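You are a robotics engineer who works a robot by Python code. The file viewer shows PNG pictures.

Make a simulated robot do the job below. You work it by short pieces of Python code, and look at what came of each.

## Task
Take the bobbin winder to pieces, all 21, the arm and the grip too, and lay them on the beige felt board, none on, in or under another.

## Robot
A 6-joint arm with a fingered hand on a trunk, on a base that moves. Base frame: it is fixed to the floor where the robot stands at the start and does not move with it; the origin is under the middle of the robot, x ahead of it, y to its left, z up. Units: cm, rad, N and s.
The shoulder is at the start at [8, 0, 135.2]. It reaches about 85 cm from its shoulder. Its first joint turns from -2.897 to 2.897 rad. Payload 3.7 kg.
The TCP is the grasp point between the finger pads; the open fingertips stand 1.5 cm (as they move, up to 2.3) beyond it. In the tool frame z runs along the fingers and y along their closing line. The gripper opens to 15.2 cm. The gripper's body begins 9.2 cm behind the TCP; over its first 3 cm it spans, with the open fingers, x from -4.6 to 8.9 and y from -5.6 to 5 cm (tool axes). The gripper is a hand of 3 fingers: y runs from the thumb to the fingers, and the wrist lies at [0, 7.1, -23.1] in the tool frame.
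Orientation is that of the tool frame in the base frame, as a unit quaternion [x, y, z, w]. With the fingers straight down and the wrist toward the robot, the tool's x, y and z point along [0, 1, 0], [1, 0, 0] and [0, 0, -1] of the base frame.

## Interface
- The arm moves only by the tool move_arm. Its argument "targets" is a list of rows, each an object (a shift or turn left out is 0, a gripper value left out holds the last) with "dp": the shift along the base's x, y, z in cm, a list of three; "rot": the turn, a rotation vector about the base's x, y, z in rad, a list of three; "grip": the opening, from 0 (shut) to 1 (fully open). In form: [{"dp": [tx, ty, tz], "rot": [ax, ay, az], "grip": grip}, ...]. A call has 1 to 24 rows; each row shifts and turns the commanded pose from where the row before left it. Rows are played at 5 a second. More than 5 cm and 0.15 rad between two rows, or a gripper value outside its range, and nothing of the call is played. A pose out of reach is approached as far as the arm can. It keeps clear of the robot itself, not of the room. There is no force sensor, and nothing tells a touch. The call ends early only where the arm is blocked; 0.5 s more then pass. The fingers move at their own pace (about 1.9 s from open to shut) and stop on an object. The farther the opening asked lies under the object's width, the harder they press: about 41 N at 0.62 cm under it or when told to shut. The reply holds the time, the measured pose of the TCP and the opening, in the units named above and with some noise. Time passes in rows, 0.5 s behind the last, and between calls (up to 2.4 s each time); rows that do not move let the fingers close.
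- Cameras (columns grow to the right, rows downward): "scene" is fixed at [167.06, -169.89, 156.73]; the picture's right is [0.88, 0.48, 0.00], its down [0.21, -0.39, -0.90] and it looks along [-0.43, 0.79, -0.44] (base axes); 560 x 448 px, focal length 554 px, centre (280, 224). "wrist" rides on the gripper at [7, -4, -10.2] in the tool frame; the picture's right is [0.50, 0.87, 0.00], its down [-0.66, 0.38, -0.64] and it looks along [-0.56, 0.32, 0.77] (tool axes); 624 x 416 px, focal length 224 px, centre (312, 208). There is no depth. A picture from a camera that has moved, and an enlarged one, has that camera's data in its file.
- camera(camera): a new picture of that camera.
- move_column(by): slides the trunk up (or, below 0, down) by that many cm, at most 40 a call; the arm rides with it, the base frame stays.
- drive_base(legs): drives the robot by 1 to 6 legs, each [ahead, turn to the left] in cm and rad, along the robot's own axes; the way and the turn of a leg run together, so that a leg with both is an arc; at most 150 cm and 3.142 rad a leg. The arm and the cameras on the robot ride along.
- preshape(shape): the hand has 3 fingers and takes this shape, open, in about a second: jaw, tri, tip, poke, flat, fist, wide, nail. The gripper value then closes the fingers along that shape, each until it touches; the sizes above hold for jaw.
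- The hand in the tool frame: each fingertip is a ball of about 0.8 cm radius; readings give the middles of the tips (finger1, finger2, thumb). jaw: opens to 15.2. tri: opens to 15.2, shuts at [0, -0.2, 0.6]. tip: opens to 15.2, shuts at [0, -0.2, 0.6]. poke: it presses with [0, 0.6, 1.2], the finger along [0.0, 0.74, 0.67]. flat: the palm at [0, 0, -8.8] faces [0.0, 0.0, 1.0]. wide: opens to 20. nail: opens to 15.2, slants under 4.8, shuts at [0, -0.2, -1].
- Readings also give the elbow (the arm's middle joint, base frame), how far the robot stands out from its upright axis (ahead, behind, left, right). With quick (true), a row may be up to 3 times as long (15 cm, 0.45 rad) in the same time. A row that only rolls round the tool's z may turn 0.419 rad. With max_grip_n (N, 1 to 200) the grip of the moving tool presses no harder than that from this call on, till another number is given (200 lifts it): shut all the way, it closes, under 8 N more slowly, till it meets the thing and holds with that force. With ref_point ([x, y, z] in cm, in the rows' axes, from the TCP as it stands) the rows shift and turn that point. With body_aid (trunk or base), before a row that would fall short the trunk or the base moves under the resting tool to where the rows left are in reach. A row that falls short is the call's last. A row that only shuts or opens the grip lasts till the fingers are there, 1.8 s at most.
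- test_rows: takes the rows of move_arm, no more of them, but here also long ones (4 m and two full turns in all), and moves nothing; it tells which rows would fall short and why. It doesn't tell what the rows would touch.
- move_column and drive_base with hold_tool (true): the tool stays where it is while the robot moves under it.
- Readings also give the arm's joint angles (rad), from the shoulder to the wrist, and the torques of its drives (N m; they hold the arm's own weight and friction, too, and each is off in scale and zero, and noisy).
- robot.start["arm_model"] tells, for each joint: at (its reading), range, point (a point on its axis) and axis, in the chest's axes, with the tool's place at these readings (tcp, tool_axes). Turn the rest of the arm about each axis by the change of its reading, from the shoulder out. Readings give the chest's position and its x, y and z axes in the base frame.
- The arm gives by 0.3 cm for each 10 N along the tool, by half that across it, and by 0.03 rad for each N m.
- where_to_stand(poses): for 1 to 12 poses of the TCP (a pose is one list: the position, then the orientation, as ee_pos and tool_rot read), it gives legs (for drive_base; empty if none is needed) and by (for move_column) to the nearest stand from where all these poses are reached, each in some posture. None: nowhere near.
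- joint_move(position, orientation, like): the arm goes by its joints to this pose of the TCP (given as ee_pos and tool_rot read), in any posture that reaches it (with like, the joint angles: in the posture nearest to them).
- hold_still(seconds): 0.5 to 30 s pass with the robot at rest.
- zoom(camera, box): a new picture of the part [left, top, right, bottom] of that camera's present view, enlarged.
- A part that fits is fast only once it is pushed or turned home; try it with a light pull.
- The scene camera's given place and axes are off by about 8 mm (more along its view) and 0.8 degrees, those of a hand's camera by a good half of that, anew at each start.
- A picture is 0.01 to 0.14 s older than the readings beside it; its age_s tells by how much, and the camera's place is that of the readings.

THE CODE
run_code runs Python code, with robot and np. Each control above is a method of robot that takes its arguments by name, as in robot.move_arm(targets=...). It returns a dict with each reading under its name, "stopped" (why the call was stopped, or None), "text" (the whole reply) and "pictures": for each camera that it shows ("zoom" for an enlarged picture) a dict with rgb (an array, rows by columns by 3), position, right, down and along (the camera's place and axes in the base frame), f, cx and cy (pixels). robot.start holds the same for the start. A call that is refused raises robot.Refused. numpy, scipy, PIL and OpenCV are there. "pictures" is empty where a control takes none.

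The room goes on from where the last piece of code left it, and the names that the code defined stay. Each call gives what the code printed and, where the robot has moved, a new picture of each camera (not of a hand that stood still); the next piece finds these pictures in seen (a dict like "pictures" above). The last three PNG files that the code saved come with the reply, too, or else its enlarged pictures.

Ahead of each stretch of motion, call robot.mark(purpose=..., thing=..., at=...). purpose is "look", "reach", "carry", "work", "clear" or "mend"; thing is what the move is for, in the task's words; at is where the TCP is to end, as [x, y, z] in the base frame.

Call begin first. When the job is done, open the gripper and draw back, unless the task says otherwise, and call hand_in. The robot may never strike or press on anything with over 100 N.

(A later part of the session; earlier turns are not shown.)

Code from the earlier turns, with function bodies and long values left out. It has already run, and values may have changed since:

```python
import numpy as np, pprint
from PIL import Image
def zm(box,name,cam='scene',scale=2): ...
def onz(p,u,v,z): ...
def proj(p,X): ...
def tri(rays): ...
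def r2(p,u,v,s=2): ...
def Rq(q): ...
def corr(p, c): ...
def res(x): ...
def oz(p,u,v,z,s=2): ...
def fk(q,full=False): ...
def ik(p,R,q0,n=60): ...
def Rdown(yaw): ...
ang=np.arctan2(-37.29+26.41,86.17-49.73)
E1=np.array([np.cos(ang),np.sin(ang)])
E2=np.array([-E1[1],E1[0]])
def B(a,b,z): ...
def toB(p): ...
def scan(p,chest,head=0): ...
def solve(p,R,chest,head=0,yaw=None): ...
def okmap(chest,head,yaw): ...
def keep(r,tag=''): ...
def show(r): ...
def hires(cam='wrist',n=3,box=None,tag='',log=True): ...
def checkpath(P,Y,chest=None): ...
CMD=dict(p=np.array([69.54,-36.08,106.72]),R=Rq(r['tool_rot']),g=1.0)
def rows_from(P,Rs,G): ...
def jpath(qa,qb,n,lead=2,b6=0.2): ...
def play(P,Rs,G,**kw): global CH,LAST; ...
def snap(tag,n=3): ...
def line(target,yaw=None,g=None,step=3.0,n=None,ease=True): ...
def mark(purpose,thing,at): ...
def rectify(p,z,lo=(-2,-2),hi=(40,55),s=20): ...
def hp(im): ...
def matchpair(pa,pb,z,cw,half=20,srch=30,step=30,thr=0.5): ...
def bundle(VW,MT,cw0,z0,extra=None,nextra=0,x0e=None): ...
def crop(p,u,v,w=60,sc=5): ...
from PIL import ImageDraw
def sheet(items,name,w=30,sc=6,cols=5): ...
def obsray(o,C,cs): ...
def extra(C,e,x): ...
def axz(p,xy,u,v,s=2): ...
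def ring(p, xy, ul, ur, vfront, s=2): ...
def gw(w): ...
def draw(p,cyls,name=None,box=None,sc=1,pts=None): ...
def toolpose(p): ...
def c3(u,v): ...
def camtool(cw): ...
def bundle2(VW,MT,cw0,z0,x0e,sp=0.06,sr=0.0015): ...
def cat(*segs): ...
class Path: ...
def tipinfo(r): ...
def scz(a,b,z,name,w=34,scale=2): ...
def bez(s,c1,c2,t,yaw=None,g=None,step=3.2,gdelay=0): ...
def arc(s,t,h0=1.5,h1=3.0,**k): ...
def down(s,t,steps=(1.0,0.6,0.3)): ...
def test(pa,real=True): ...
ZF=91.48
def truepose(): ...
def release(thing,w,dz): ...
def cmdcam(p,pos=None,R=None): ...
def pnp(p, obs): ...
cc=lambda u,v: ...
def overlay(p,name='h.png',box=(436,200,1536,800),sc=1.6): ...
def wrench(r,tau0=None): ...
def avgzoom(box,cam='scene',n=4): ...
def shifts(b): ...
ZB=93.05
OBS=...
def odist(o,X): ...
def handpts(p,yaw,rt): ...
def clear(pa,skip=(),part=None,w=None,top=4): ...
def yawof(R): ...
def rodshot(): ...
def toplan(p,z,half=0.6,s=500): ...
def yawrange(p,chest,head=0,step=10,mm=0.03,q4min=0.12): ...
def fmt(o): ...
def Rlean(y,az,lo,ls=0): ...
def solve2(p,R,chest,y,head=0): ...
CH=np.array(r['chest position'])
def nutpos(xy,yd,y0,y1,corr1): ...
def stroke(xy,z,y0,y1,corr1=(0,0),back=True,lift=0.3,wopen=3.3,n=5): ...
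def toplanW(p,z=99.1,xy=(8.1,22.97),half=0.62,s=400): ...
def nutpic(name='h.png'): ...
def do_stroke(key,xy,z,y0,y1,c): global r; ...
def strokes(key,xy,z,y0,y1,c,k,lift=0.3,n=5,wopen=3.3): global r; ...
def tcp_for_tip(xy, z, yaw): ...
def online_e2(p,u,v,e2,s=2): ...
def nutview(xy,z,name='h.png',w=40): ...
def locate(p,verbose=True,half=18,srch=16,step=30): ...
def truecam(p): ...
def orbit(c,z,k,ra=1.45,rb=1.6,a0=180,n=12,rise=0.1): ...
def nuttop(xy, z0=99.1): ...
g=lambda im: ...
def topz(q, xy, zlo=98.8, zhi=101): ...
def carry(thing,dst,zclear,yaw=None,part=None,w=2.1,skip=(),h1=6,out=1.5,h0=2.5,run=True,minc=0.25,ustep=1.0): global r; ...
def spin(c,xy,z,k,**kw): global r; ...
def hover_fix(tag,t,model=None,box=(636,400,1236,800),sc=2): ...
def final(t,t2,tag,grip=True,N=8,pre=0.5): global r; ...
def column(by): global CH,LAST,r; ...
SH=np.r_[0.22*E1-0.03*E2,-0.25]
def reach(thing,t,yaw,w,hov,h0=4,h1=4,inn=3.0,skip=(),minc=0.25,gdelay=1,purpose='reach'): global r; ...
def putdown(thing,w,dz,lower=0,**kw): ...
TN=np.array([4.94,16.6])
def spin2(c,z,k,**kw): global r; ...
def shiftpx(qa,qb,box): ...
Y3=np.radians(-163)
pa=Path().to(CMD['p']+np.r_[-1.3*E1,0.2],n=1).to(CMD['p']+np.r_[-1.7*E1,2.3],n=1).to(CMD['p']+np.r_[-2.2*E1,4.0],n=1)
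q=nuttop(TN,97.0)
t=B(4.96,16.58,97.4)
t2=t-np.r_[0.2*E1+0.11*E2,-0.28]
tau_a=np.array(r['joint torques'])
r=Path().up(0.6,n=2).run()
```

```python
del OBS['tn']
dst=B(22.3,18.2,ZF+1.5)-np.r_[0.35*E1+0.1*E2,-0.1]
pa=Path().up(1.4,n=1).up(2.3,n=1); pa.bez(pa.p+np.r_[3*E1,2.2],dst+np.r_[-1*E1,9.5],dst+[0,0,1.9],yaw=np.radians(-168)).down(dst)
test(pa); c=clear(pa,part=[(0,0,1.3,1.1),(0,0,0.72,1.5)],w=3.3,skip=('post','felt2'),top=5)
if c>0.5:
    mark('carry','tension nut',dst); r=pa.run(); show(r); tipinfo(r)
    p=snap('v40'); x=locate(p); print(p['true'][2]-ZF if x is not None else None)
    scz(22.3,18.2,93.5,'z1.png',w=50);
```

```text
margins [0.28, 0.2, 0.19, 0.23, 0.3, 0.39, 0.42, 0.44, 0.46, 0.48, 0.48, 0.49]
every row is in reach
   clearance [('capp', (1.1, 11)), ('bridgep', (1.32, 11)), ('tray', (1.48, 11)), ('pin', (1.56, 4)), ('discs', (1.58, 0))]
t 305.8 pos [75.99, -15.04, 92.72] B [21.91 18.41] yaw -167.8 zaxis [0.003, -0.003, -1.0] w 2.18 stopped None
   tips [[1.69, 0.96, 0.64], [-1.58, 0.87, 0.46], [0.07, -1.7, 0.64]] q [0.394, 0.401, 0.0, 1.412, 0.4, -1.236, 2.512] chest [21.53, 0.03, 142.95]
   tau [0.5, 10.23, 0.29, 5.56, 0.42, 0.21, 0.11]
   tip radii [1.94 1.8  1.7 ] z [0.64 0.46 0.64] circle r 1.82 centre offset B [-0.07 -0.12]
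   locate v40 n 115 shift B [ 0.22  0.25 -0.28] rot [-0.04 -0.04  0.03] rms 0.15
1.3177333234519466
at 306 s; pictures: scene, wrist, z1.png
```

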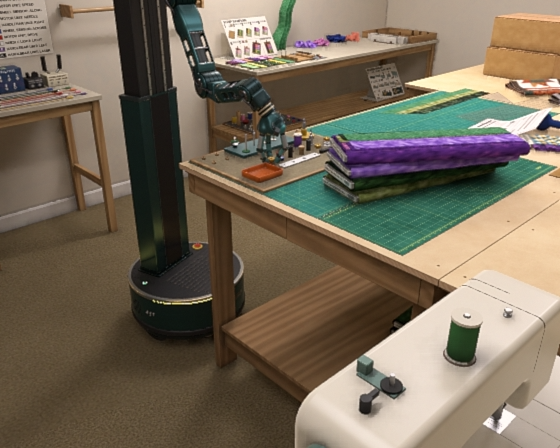

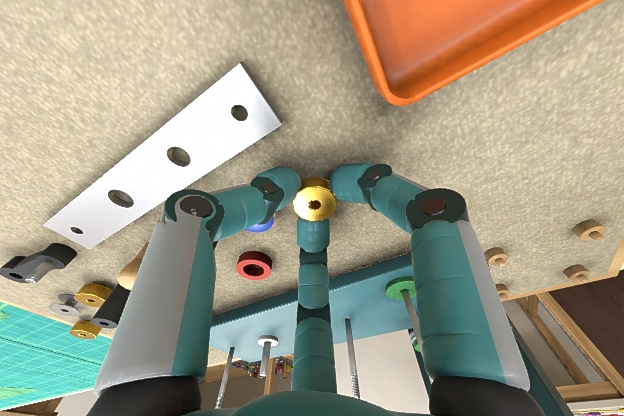

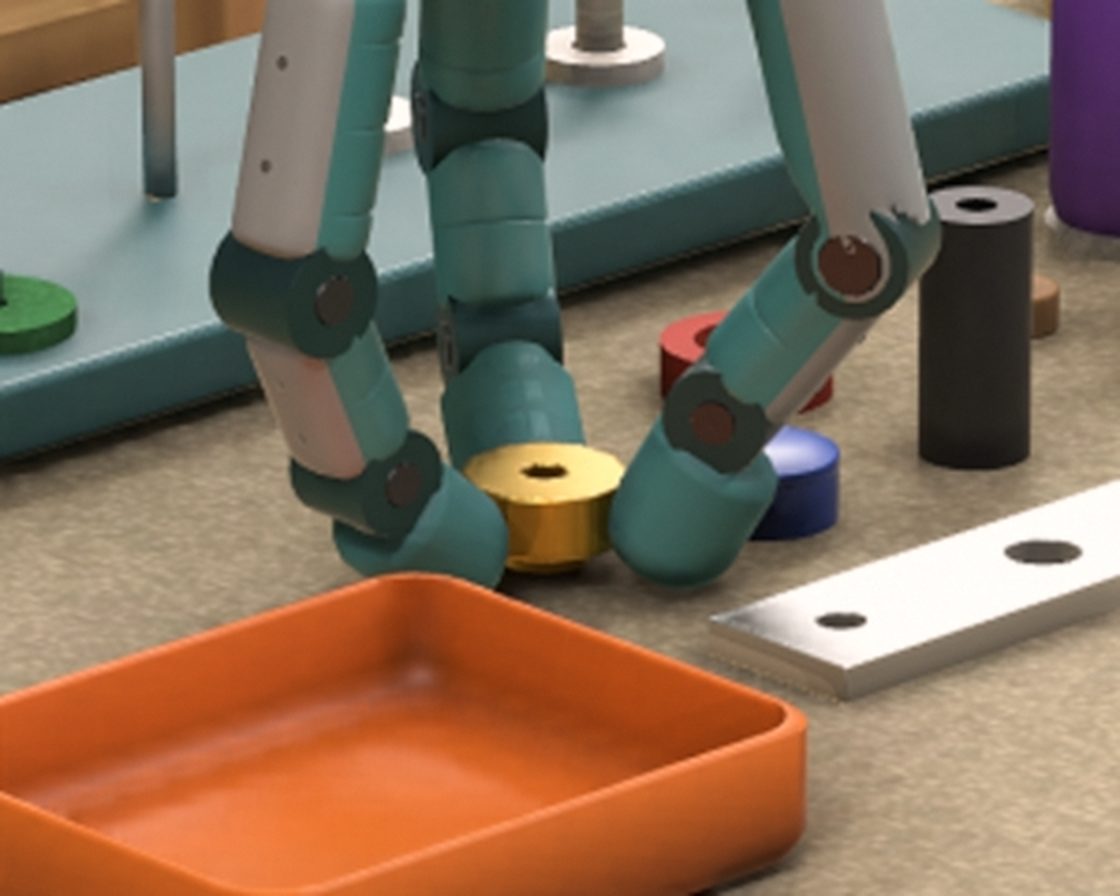

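```python
mark('clear','tension nut',B(20.5,19,99.5))
pa=Path().grip(gw(3.3)).up(2.4,n=1).to(B(21.3,18.6,97.6),n=1).to(B(20.3,19.2,99.6),yaw=np.radians(-160),n=2)
OBS['n3p']=[('c',22.1,18.25,1.3,93.1)]
clear(pa,skip=('n3p',)); r=pa.run(); show(r)
mark('reach','washer',B(8.21,27.3,93.5))
r=robot.preshape(shape='nail'); LAST=r; CMD['g']=1.0; print(r['text'])
scz(4.94,16.6,95.5,'z1.png',w=16);
```

```text
clearance [('capp', (1.1, 0)), ('bridgep', (1.32, 1)), ('tray', (1.48, 0)), ('tyrep', (4.15, 1))]
t 308.1 pos [74.71, -13.55, 99.11] B [20.26 19.47] yaw -159.8 zaxis [-0.003, -0.0, -1.0] w 3.41 stopped None
   tips [[2.09, 1.22, 0.61], [-2.08, 1.14, 0.58], [0.02, -2.47, 0.64]] q [0.394, 0.414, 0.0, 1.641, 0.452, -1.511, 2.494] chest [21.54, 0.02, 142.95]
   tau [0.17, 11.37, 0.55, 5.34, 0.29, 0.46, 0.07]
t: 309.0
ee_pos: [74.74, -13.53, 99.09]
tool_rot: [0.82, -0.573, -0.001, 0.002]
width: 14.24
shape: nail
fingertips: [[7.21, 4.25, 0.56], [-7.22, 4.28, 0.63], [0.13, -8.44, 0.63]]
joint angles: [0.394, 0.415, 0.0, 1.639, 0.45, -1.511, 2.496]
joint torques: [0.52, 11.82, 0.43, 5.64, 0.35, 0.39, 0.04]
elbow: [45.1, -6.55, 112.98]
trunk travel left (down, up): [-78.9, 5.1]
robot x, y, heading: [21.45, -0.31, 0.001]
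stands out: [62.3, 26.8, 30.4, 30.4]
chest position: [21.55, 0.05, 142.95]
chest axes: [[1.0, 0.0001, 0.0], [-0.0001, 1.0, 0.0], [0.0, 0.0, 1.0]]
at 309 s; pictures: scene, wrist, z1.png
```

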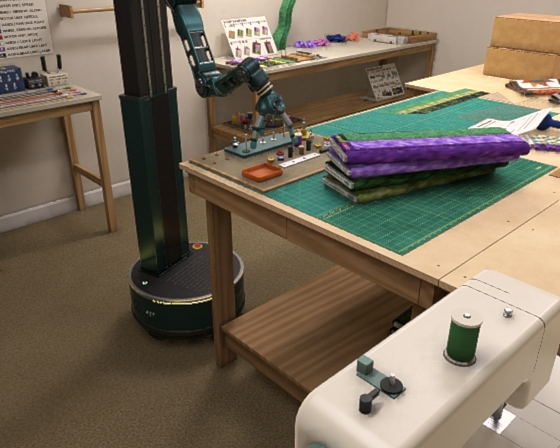

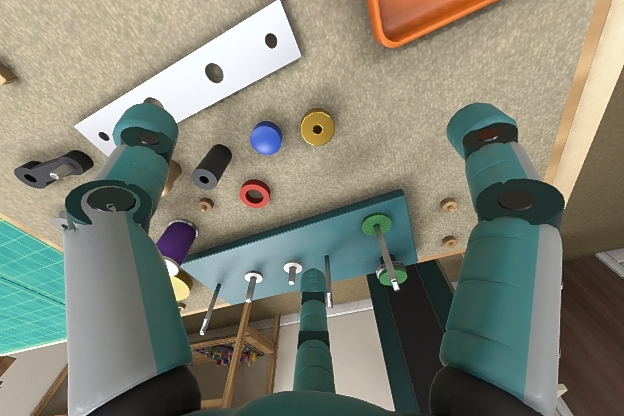

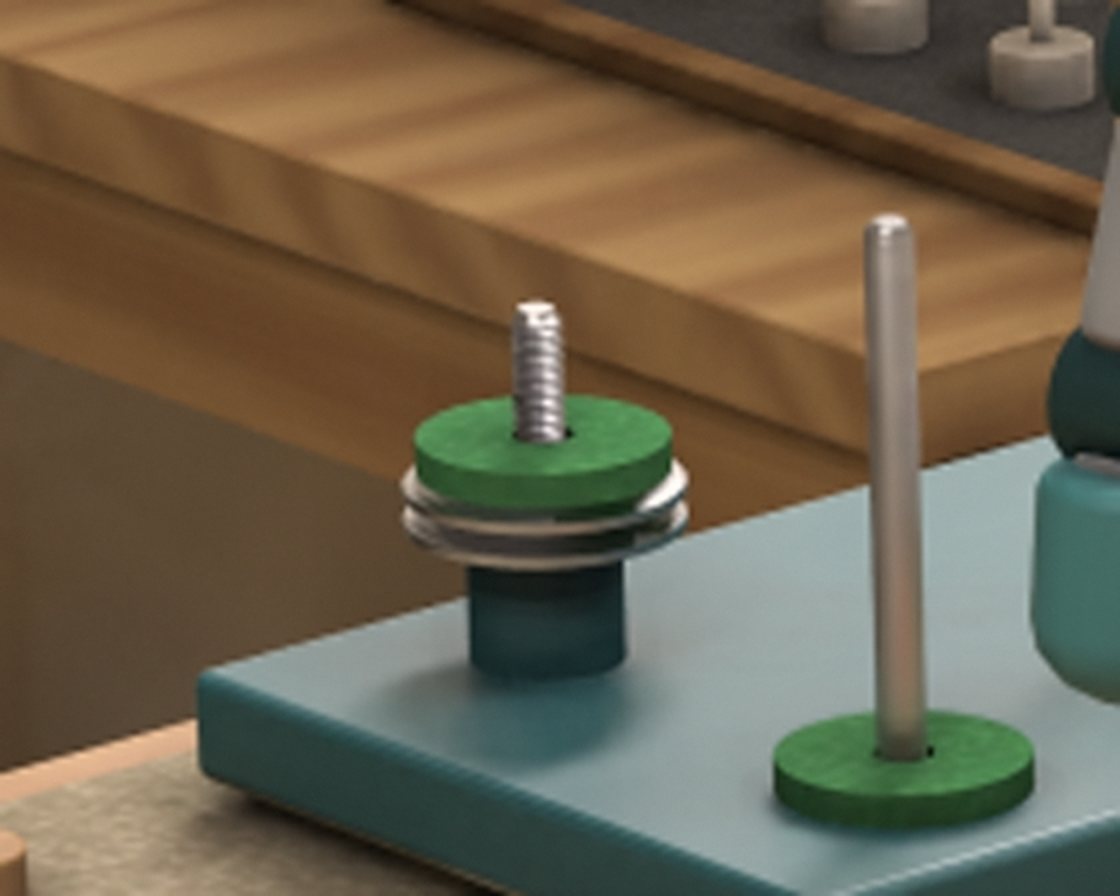

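```python
t=B(8.21,27.3,99.3)-SH
pa=Path(); pa.bez(pa.p+np.r_[-1*E1,4],t+np.r_[4*E1-1*E2,4.0],t+[0,0,1.6],yaw=np.radians(-134),g=gw(3.3),step=1.9)
test(pa); clear(pa,w=8)
print(np.round([np.r_[toB(q),q[2]] for q in pa.P],1).tolist())
r=pa.run(max_grip_n=8); show(r); tipinfo(r)
p=snap('v41'); x=locate(p)
draw(truecam(p),[(8.21,27.3,93.45,1.1),(8.21,27.3,95.45,0.35)],'h.png',box=(436,300,1436,900),sc=1.4,pts=p['tips']@p['trueR'].T+p['true'])
scz(8.21,27.3,100,'z1.png',w=44);
```

```text
margins [0.43, 0.37, 0.32, 0.27, 0.24, 0.21, 0.19, 0.19, 0.18]
every row is in reach
   clearance [('rod1', (1.81, 8)), ('pinW', (3.65, 8)), ('p1p', (4.3, 0)), ('pin', (4.62, 5))]
[[19.8, 19.4, 100.8], [18.7, 20.2, 101.8], [17.2, 21.3, 102.4], [15.6, 22.6, 102.7], [13.9, 24.0, 102.8], [12.1, 25.2, 102.6], [10.5, 26.2, 102.2], [9.1, 26.9, 101.7], [8.0, 27.3, 101.1]]
t 311.4 pos [65.23, -2.35, 100.74] B [ 7.97 27.49] yaw -133.9 zaxis [0.004, -0.001, -1.0] w 3.55 stopped None
   tips [[2.13, 1.25, -1.13], [-2.09, 1.19, -1.1], [-0.05, -2.98, -0.76]] q [0.234, 0.168, 0.0, 2.093, 0.604, -1.805, 2.389] chest [21.52, 0.06, 142.95]
   tau [0.95, 8.33, 0.36, 4.81, 0.46, 0.33, 0.07]
   tip radii [2.47 2.41 2.98] z [-1.13 -1.1  -0.76] circle r 2.63 centre offset B [0.2  0.29]
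   locate v41 n 121 shift B [ 0.23  0.2  -0.35] rot [-0.07 -0.09 -0.34] rms 0.15
at 311 s; pictures: scene, wrist, h.png, z1.png
```

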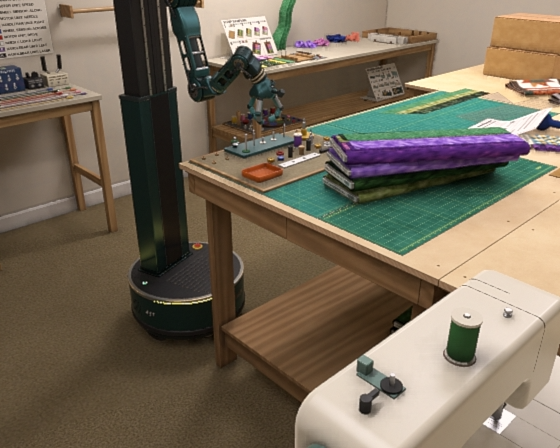

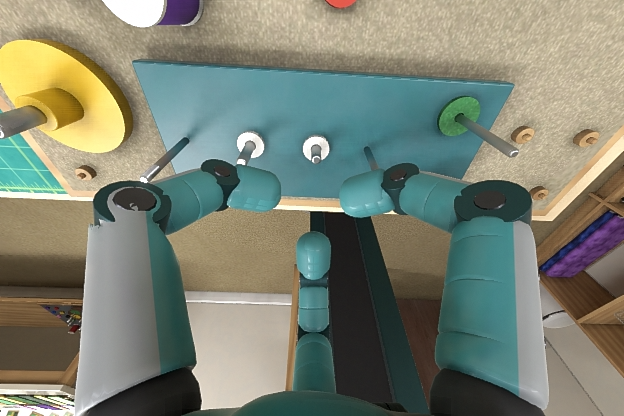

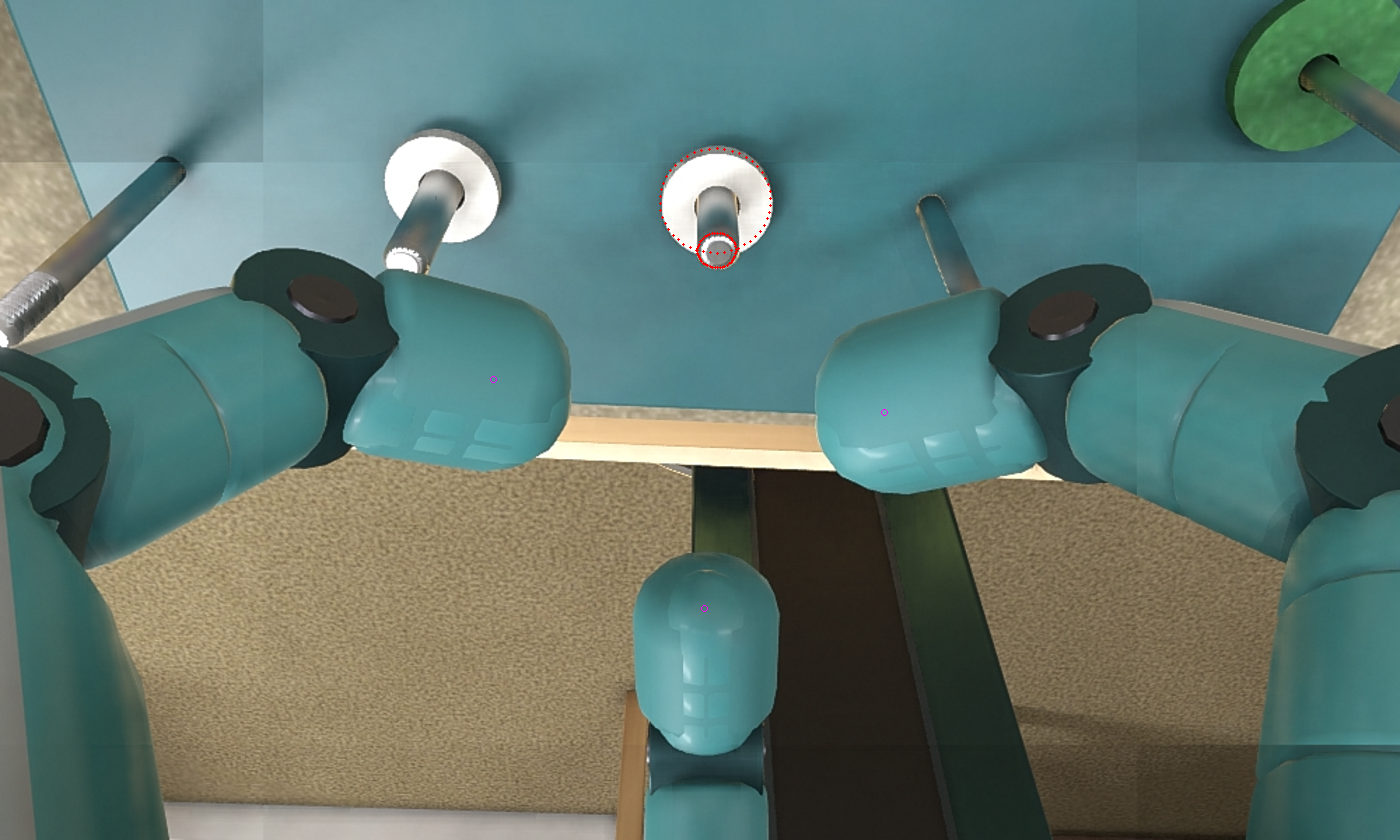

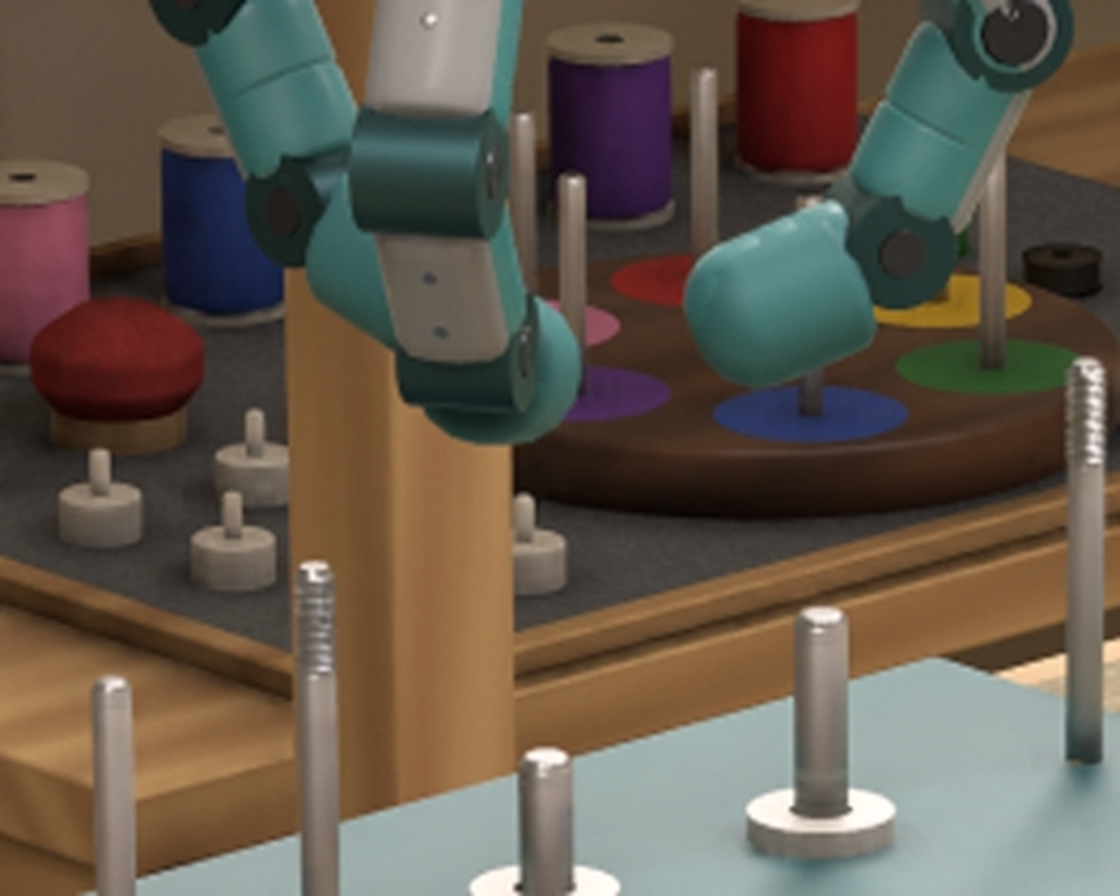

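```python
T=p['tips']@p['trueR'].T+p['true']; print(p['true'],[np.r_[toB(x),x[2]] for x in T])
q=scz(9.5,29.6,101.3,'z1.png',w=20)
im=Image.open('z1.png'); d=ImageDraw.Draw(im)
az=np.radians(-134)-ang+np.pi/3
for rr in np.arange(1,5.1,0.5):
    for zz in np.arange(-1,3.1,0.5):
        X=p['true']+np.r_[rr*(np.cos(az)*E1+np.sin(az)*E2),zz]; u,v=proj(q,X)*2
        d.ellipse([u-2,v-2,u+2,v+2],fill=(255,0,0) if (zz%1==0 and rr%1==0) else (255,255,0))
        if zz==0 and rr%1==0: d.text((u+3,v+3),'r%d,z0'%rr,fill=(255,255,255))
im.save('z1.png')
zm([208,156,416,295],'z2.png',cam='wrist');
```

```text
[ 65.48  -2.38 100.8 ] [array([  9.52,  25.43, 101.93]), array([  5.81,  27.45, 101.89]), array([  9.56,  30.19, 101.56])]
at 311 s; pictures: z1.png, z2.png
```

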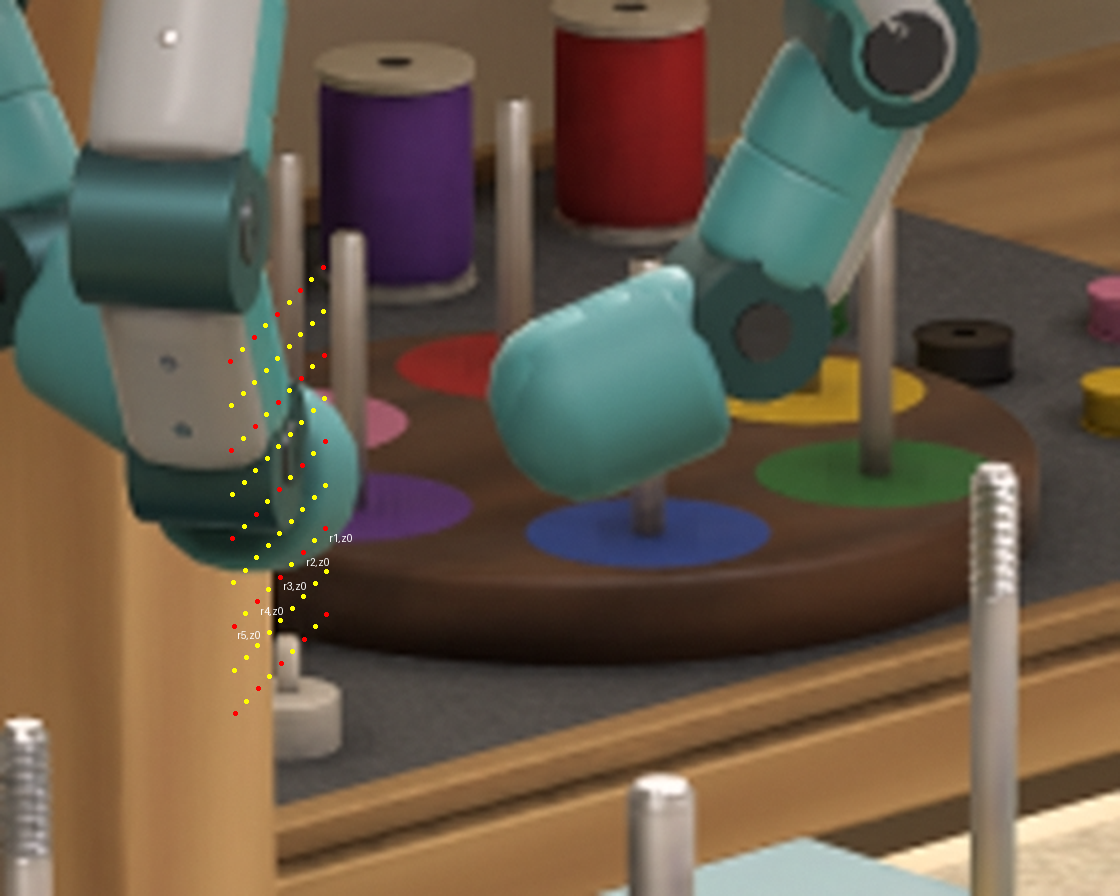

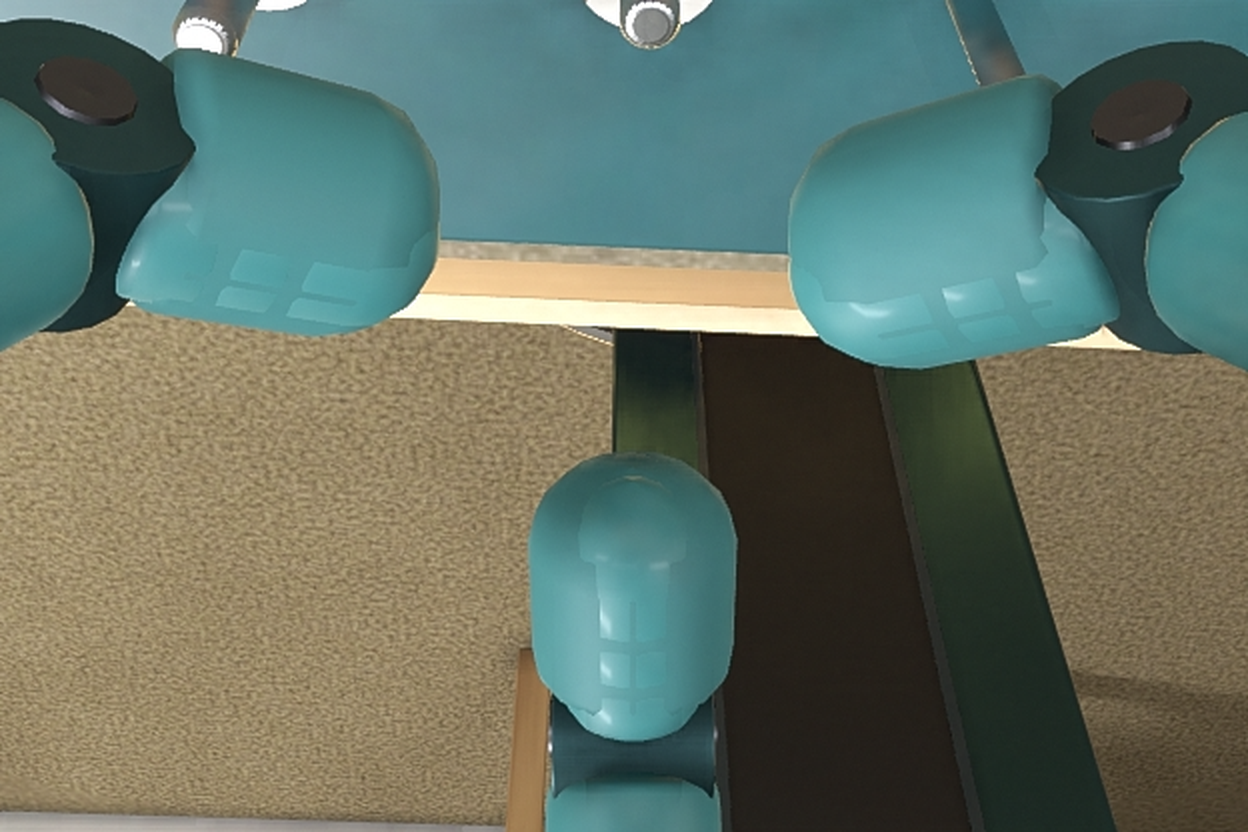

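```python
def thumbgrid(P,yaw,name='z1.png',w=20,r0=2.7,z0=0.5):
    az=yaw-ang+np.pi; e=np.cos(az)*E1+np.sin(az)*E2
    c=P+np.r_[r0*e,z0]; q=scz(*toB(c),c[2],name,w=w)
    im=Image.open(name); d=ImageDraw.Draw(im)
    for rr in np.arange(0,6.1,0.5):
        for zz in np.arange(-1.5,3.1,0.5):
            u,v=proj(q,P+np.r_[rr*e,zz])*2
            d.ellipse([u-2,v-2,u+2,v+2],fill=(255,0,0) if (zz%1==0 and rr%1==0) else (255,255,0))
            if zz==0 and rr%1==0: d.text((u+3,v+3),'r%d,z0'%rr,fill=(255,255,255))
    im.save(name); return q
thumbgrid(p['true'],np.radians(-134));
```

```text
at 311 s; pictures: z1.png
```

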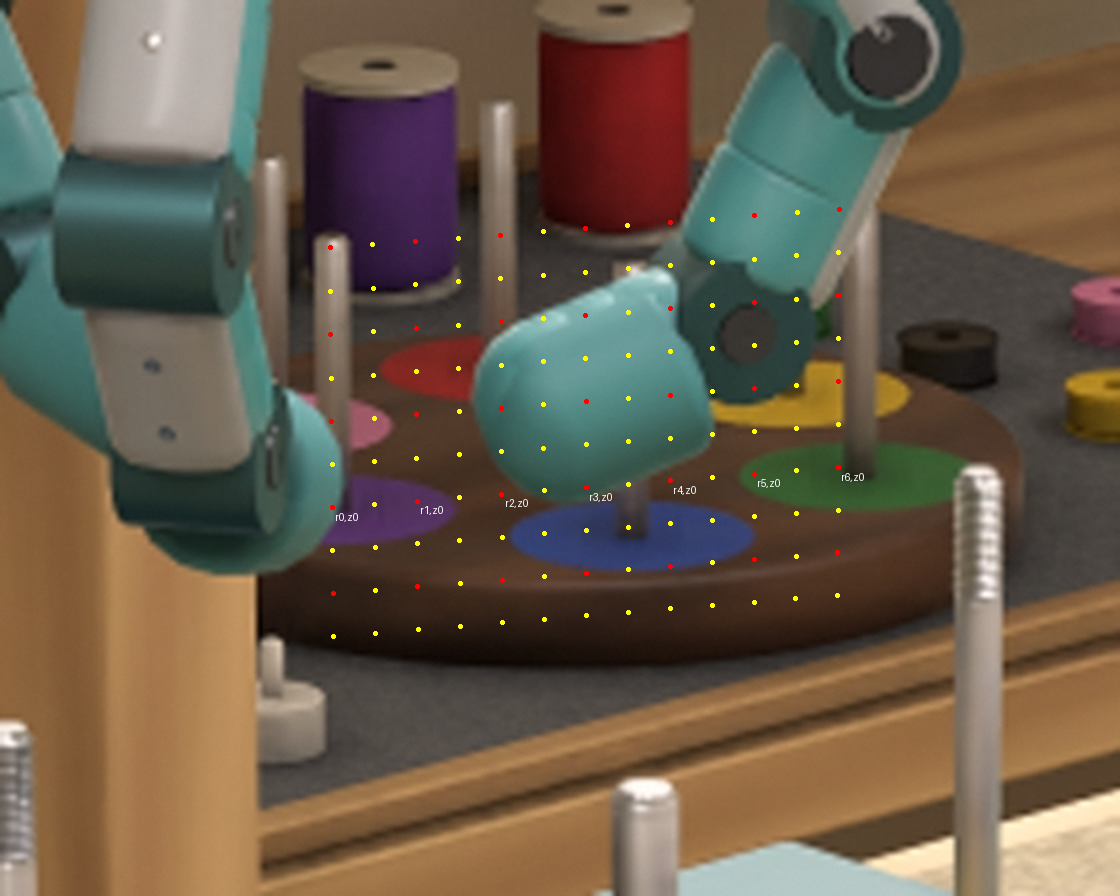

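```python
t=B(8.19,27.3,ZB+0.45); t2=t-x[:3]*[1,1,0.6]
pa=Path().to(t2+[0,0,4.5],n=1).to(t2+[0,0,2.0],n=1).down(t2,(1.1,0.6,0.3))
mark('reach','washer',B(8.19,27.3,ZB)); r=pa.run(); show(r); tipinfo(r); tau_a=np.array(r['joint torques'])
p=snap('v42'); x=locate(p); print(p['true'][2]-ZB, toB(p['true']))
thumbgrid(p['true'],np.radians(-134),w=24,r0=1.5)
zm([234,156,390,260],'z2.png',cam='wrist');
```

```text
!! t: 312.9
ee_pos: [65.13, -2.36, 93.16]
tool_rot: [0.929, -0.371, 0.0, -0.001]
width: 3.32
shape: nail
fingertips: [[2.04, 1.21, -1.03], [-2.11, 1.18, -0.88], [0.04, -2.48, -1.0]]
joint angles: [0.241, 0.077, 0.0, 1.897, 0.592, -1.578, 2.217]
joint torques: [0.89, 6.75, 0.47, 5.41, 0.51, 0.4, 0.04]
elbow: [35.53, -1.48, 109.2]
joints allow a turn about the tool's z of: [0.698, -0.698]
trunk travel left (down, up): [-78.9, 5.1]
robot x, y, heading: [21.45, -0.31, 0.001]
stands out: [54.3, 26.8, 30.4, 30.4]
chest position: [21.55, 0.05, 142.95]
chest axes: [[1.0, 0.0001, 0.0], [-0.0001, 1.0, 0.0], [0.0, 0.0, 1.0]]
t 312.9 pos [65.13, -2.36, 93.16] B [ 7.88 27.45] yaw -133.5 zaxis [0.001, 0.002, -1.0] w 3.32 stopped None
   tips [[2.04, 1.21, -1.03], [-2.11, 1.18, -0.88], [0.04, -2.48, -1.0]] q [0.241, 0.077, 0.0, 1.897, 0.592, -1.578, 2.217] chest [21.55, 0.05, 142.95]
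   tau [0.89, 6.75, 0.47, 5.41, 0.51, 0.4, 0.04]
   tip radii [2.37 2.42 2.48] z [-1.03 -0.88 -1.  ] circle r 2.42 centre offset B [0.   0.06]
   locate v42 n 34 shift B [ 0.18  0.2  -0.52] rot [-0.    0.02  0.13] rms 0.25
0.1396194855643671 [ 8.14 27.3 ]
at 313 s; pictures: scene, wrist, z1.png, z2.png
```

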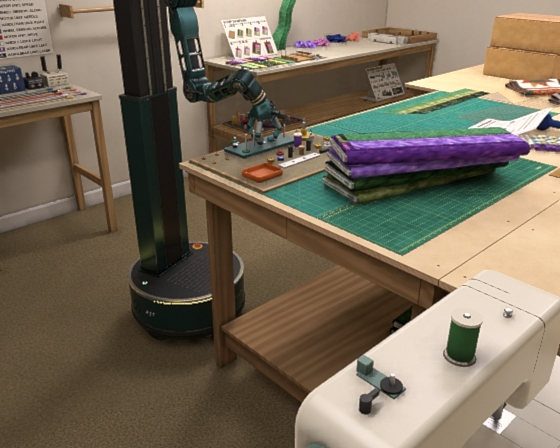

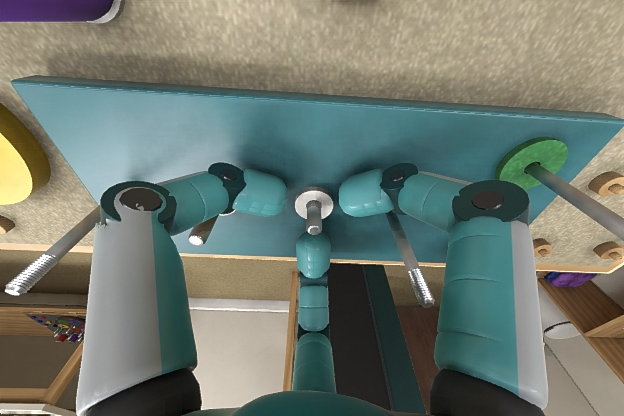

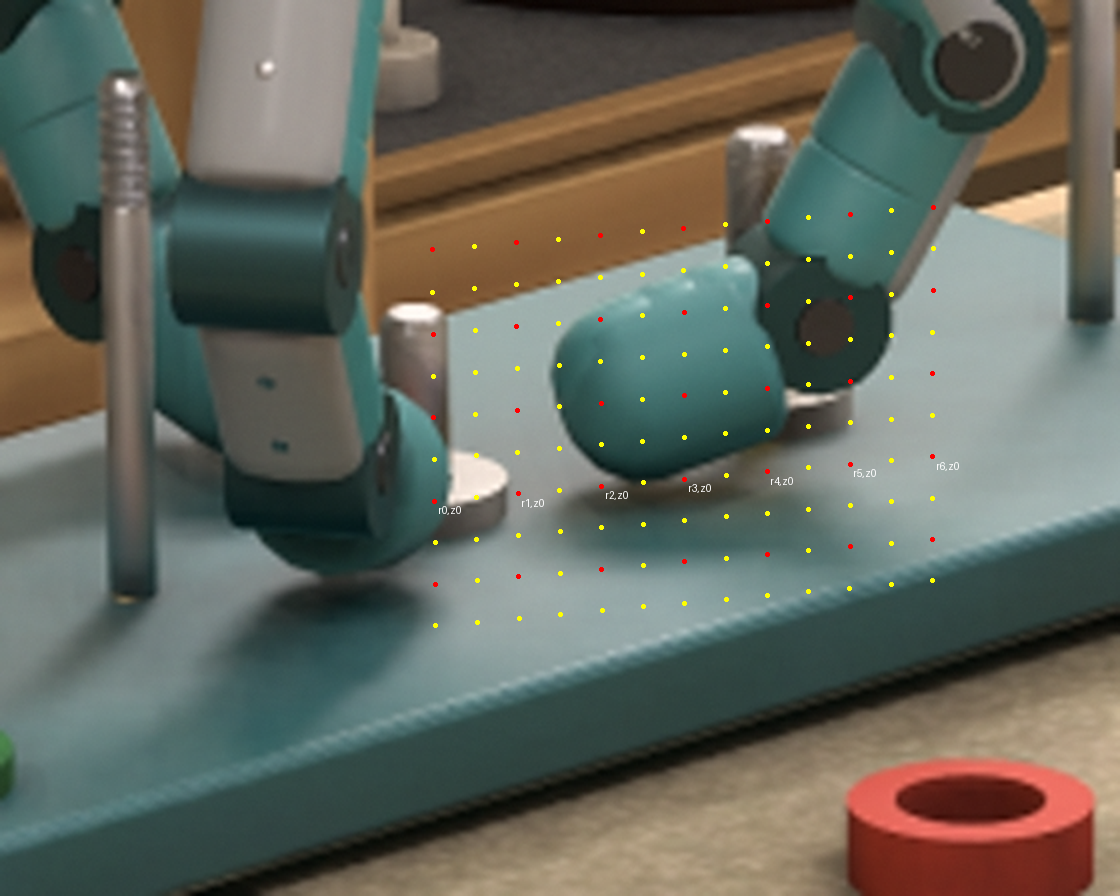

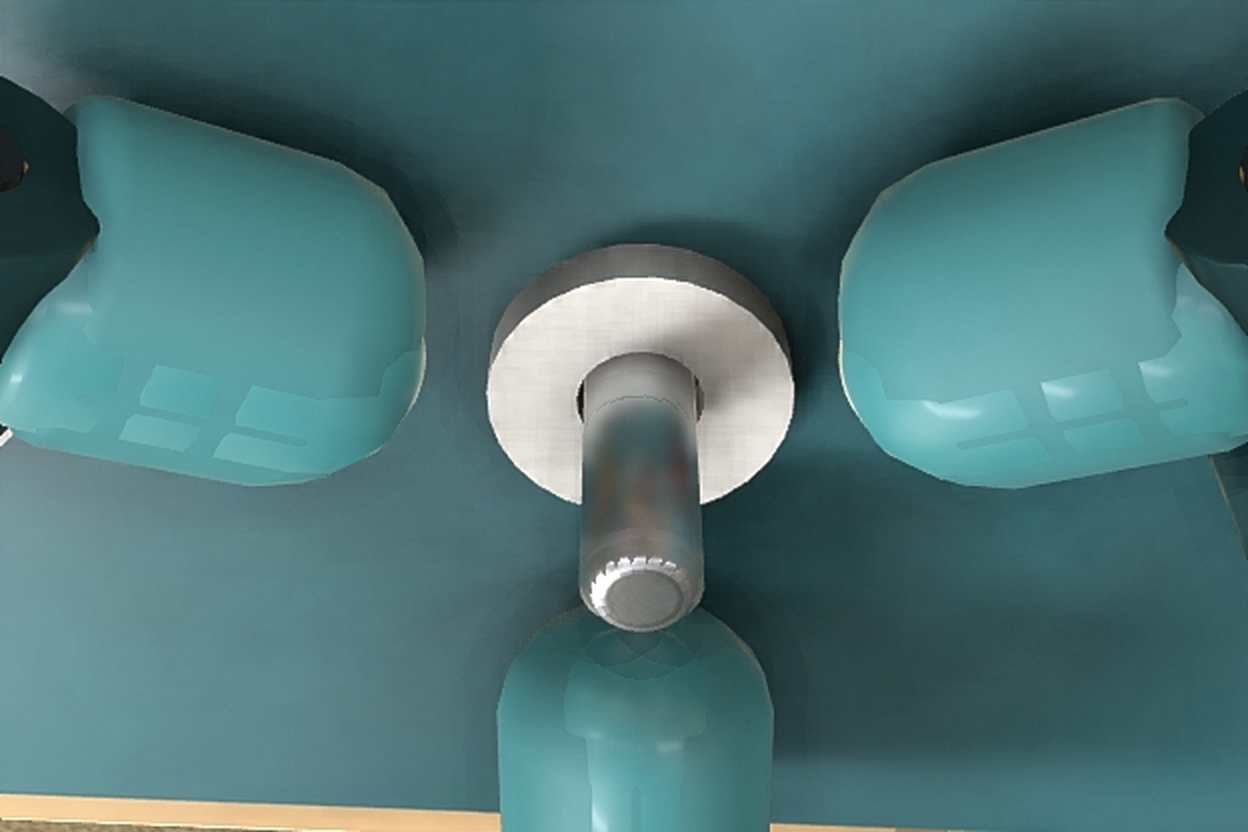

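```python
r=Path().to(CMD['p']+np.r_[0.04*E1,-0.33],n=1).run(); show(r); print(wrench(r,tau_a))
r=Path().grip(0).run(max_grip_n=5); show(r); tipinfo(r); print(wrench(r,tau_a))
p=snap('v43'); x=locate(p); print(p['true'][2]-ZB, toB(p['true']))
thumbgrid(p['true'],np.radians(-134),w=24,r0=1.5)
zm([234,156,390,260],'z2.png',cam='wrist');
```

```text
!! t: 313.3
ee_pos: [65.18, -2.36, 92.8]
tool_rot: [0.929, -0.371, 0.0, -0.001]
width: 3.32
shape: nail
fingertips: [[2.04, 1.21, -1.03], [-2.11, 1.18, -0.88], [0.04, -2.48, -1.0]]
joint angles: [0.239, 0.077, 0.0, 1.883, 0.592, -1.566, 2.211]
joint torques: [0.6, 7.32, 0.46, 5.45, 0.41, 0.36, 0.03]
elbow: [35.76, -1.22, 109.06]
joints allow a turn about the tool's z of: [0.698, -0.698]
trunk travel left (down, up): [-78.9, 5.1]
robot x, y, heading: [21.45, -0.31, 0.001]
stands out: [54.4, 26.8, 30.4, 30.4]
chest position: [21.54, 0.05, 142.95]
chest axes: [[1.0, 0.0, 0.0], [0.0, 1.0, 0.0], [0.0, 0.0, 1.0]]
t 313.3 pos [65.18, -2.36, 92.8] B [ 7.92 27.46] yaw -133.5 zaxis [0.001, 0.002, -1.0] w 3.32 stopped None
   tips [[2.04, 1.21, -1.03], [-2.11, 1.18, -0.88], [0.04, -2.48, -1.0]] q [0.239, 0.077, 0.0, 1.883, 0.592, -1.566, 2.211] chest [21.54, 0.05, 142.95]
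   tau [0.6, 7.32, 0.46, 5.45, 0.41, 0.36, 0.03]
[0.88 0.33 0.08]
!! t: 314.8
ee_pos: [65.18, -2.39, 92.85]
tool_rot: [0.929, -0.371, 0.0, -0.002]
width: 1.51
shape: nail
fingertips: [[1.44, 0.81, -0.94], [-1.41, 0.79, -1.0], [0.01, -1.61, -0.97]]
joint angles: [0.239, 0.077, 0.0, 1.885, 0.592, -1.566, 2.211]
joint torques: [0.34, 6.83, 0.58, 5.35, 0.52, 0.35, 0.1]
elbow: [35.46, -1.23, 109.01]
joints allow a turn about the tool's z of: [0.698, -0.698]
trunk travel left (down, up): [-78.9, 5.1]
robot x, y, heading: [21.45, -0.31, 0.001]
stands out: [54.4, 26.8, 30.4, 30.4]
chest position: [21.52, 0.02, 142.95]
chest axes: [[1.0, 0.0, 0.0002], [0.0, 1.0, 0.0002], [-0.0002, -0.0002, 1.0]]
t 314.8 pos [65.18, -2.39, 92.85] B [ 7.93 27.44] yaw -133.5 zaxis [0.001, 0.004, -1.0] w 1.51 stopped None
   tips [[1.44, 0.81, -0.94], [-1.41, 0.79, -1.0], [0.01, -1.61, -0.97]] q [0.239, 0.077, 0.0, 1.885, 0.592, -1.566, 2.211] chest [21.52, 0.02, 142.95]
   tau [0.34, 6.83, 0.58, 5.35, 0.52, 0.35, 0.1]
   tip radii [1.65 1.62 1.61] z [-0.94 -1.   -0.97] circle r 1.63 centre offset B [ 0.01 -0.02]
[ 0.44  1.07 -0.23]
   locate v43 n 33 shift B [ 0.2   0.24 -0.49] rot [-0.01  0.09  0.11] rms 0.25
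-0.1536142680331949 [ 8.2  27.34]
at 315 s; pictures: scene, wrist, z1.png, z2.png
```

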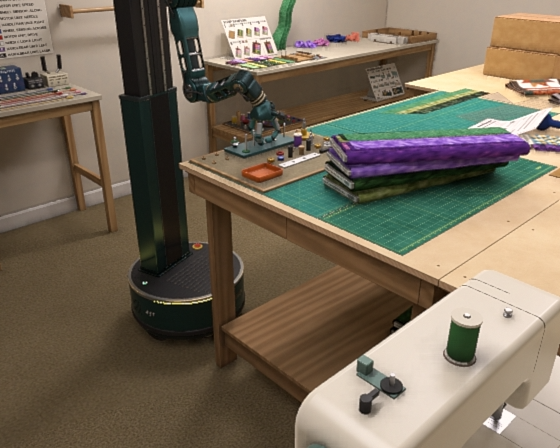

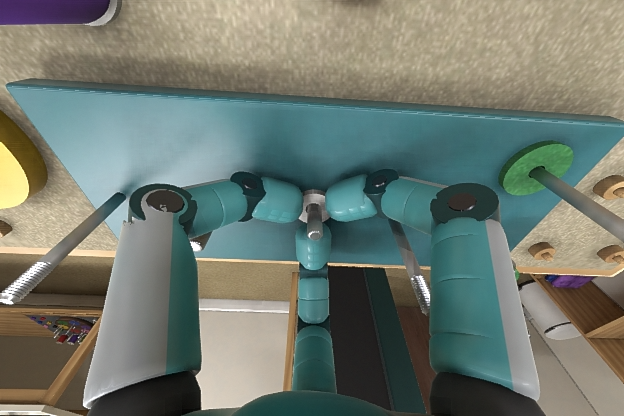

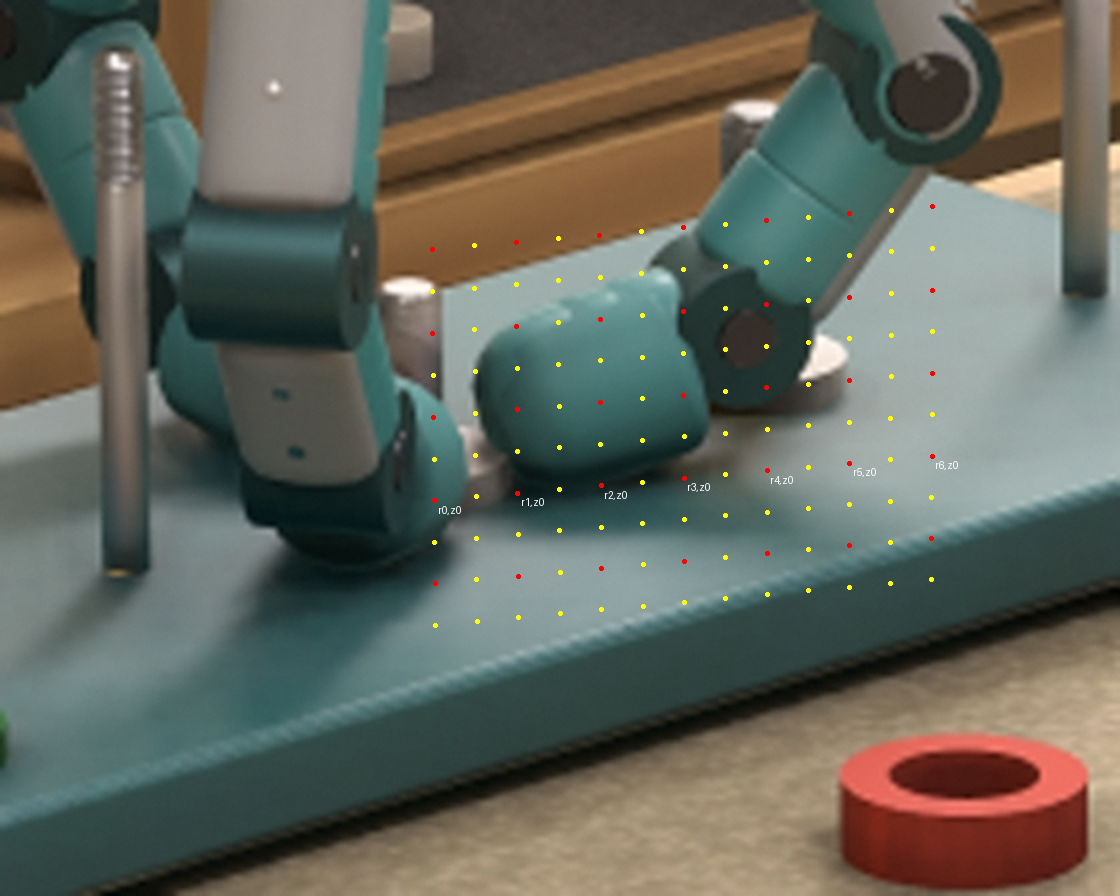

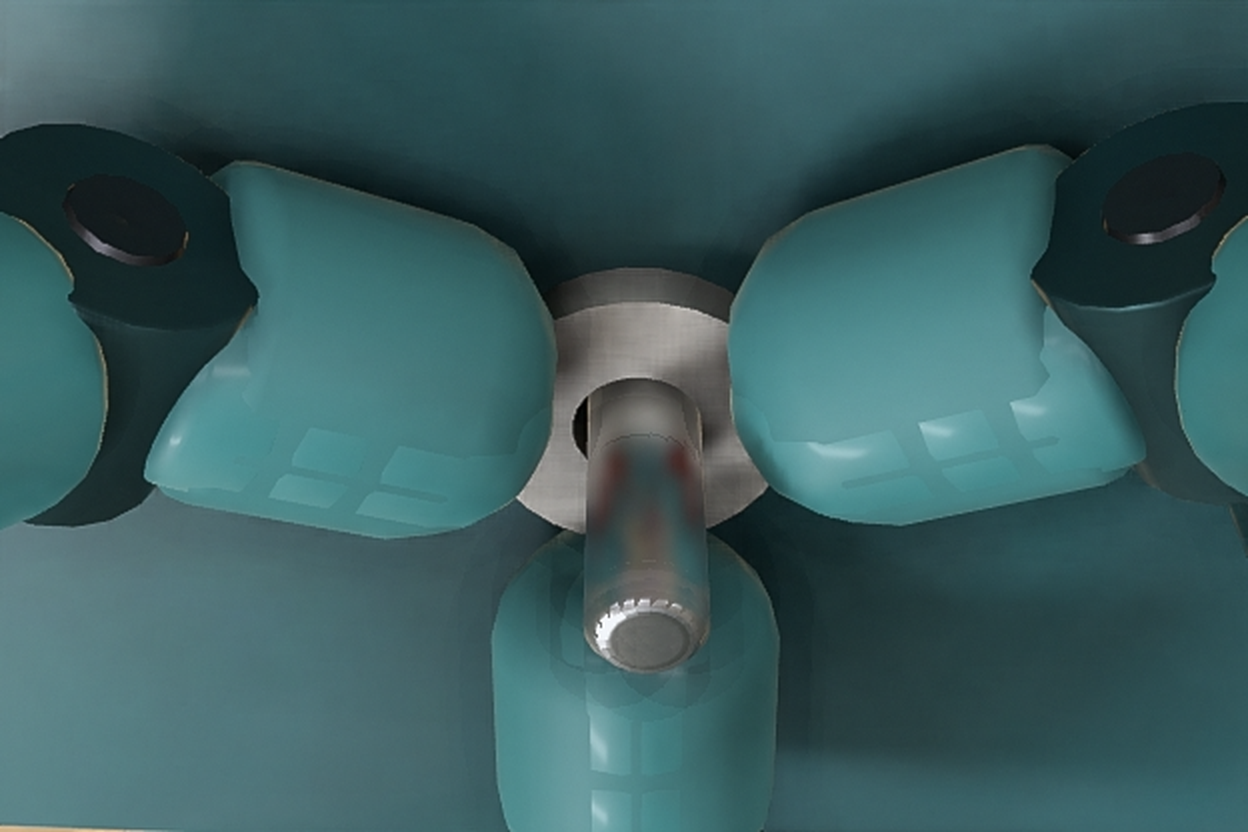

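```python
import io,contextlib
def play(P,Rs,G,**kw):
    global LAST,CH
    rows=rows_from(P,Rs,G)
    r=robot.move_arm(targets=rows,**kw)
    CMD.update(p=np.array(P[-1],float),R=Rs[-1],g=G[-1]); LAST=r; CH=np.array(r['chest position'])
    e=np.array(r['ee_pos'])-CMD['p']
    if r['stopped'] or np.linalg.norm(e)>0.9: print('!!',r['text'])
    return r
mark('work','washer',CMD['p']+[0,0,0.8]); r=Path().to(CMD['p']+np.r_[-0.03*E2,0.8],n=1).run(); show(r); tipinfo(r)
scz(8.6,28,94.5,'z1.png',w=24)
zm([234,156,390,260],'z2.png',cam='wrist');
```

```text
t 315.5 pos [65.2, -2.48, 93.52] B [ 7.98 27.36] yaw -133.5 zaxis [0.003, 0.003, -1.0] w 1.5 stopped None
   tips [[1.44, 0.81, -0.94], [-1.41, 0.79, -1.0], [0.01, -1.61, -0.97]] q [0.243, 0.084, 0.0, 1.909, 0.593, -1.592, 2.225] chest [21.52, 0.06, 142.95]
   tau [0.3, 7.1, 0.35, 5.35, 0.47, 0.45, 0.02]
   tip radii [1.65 1.62 1.61] z [-0.94 -1.   -0.97] circle r 1.63 centre offset B [ 0.01 -0.02]
at 315 s; pictures: scene, wrist, z1.png, z2.png
```

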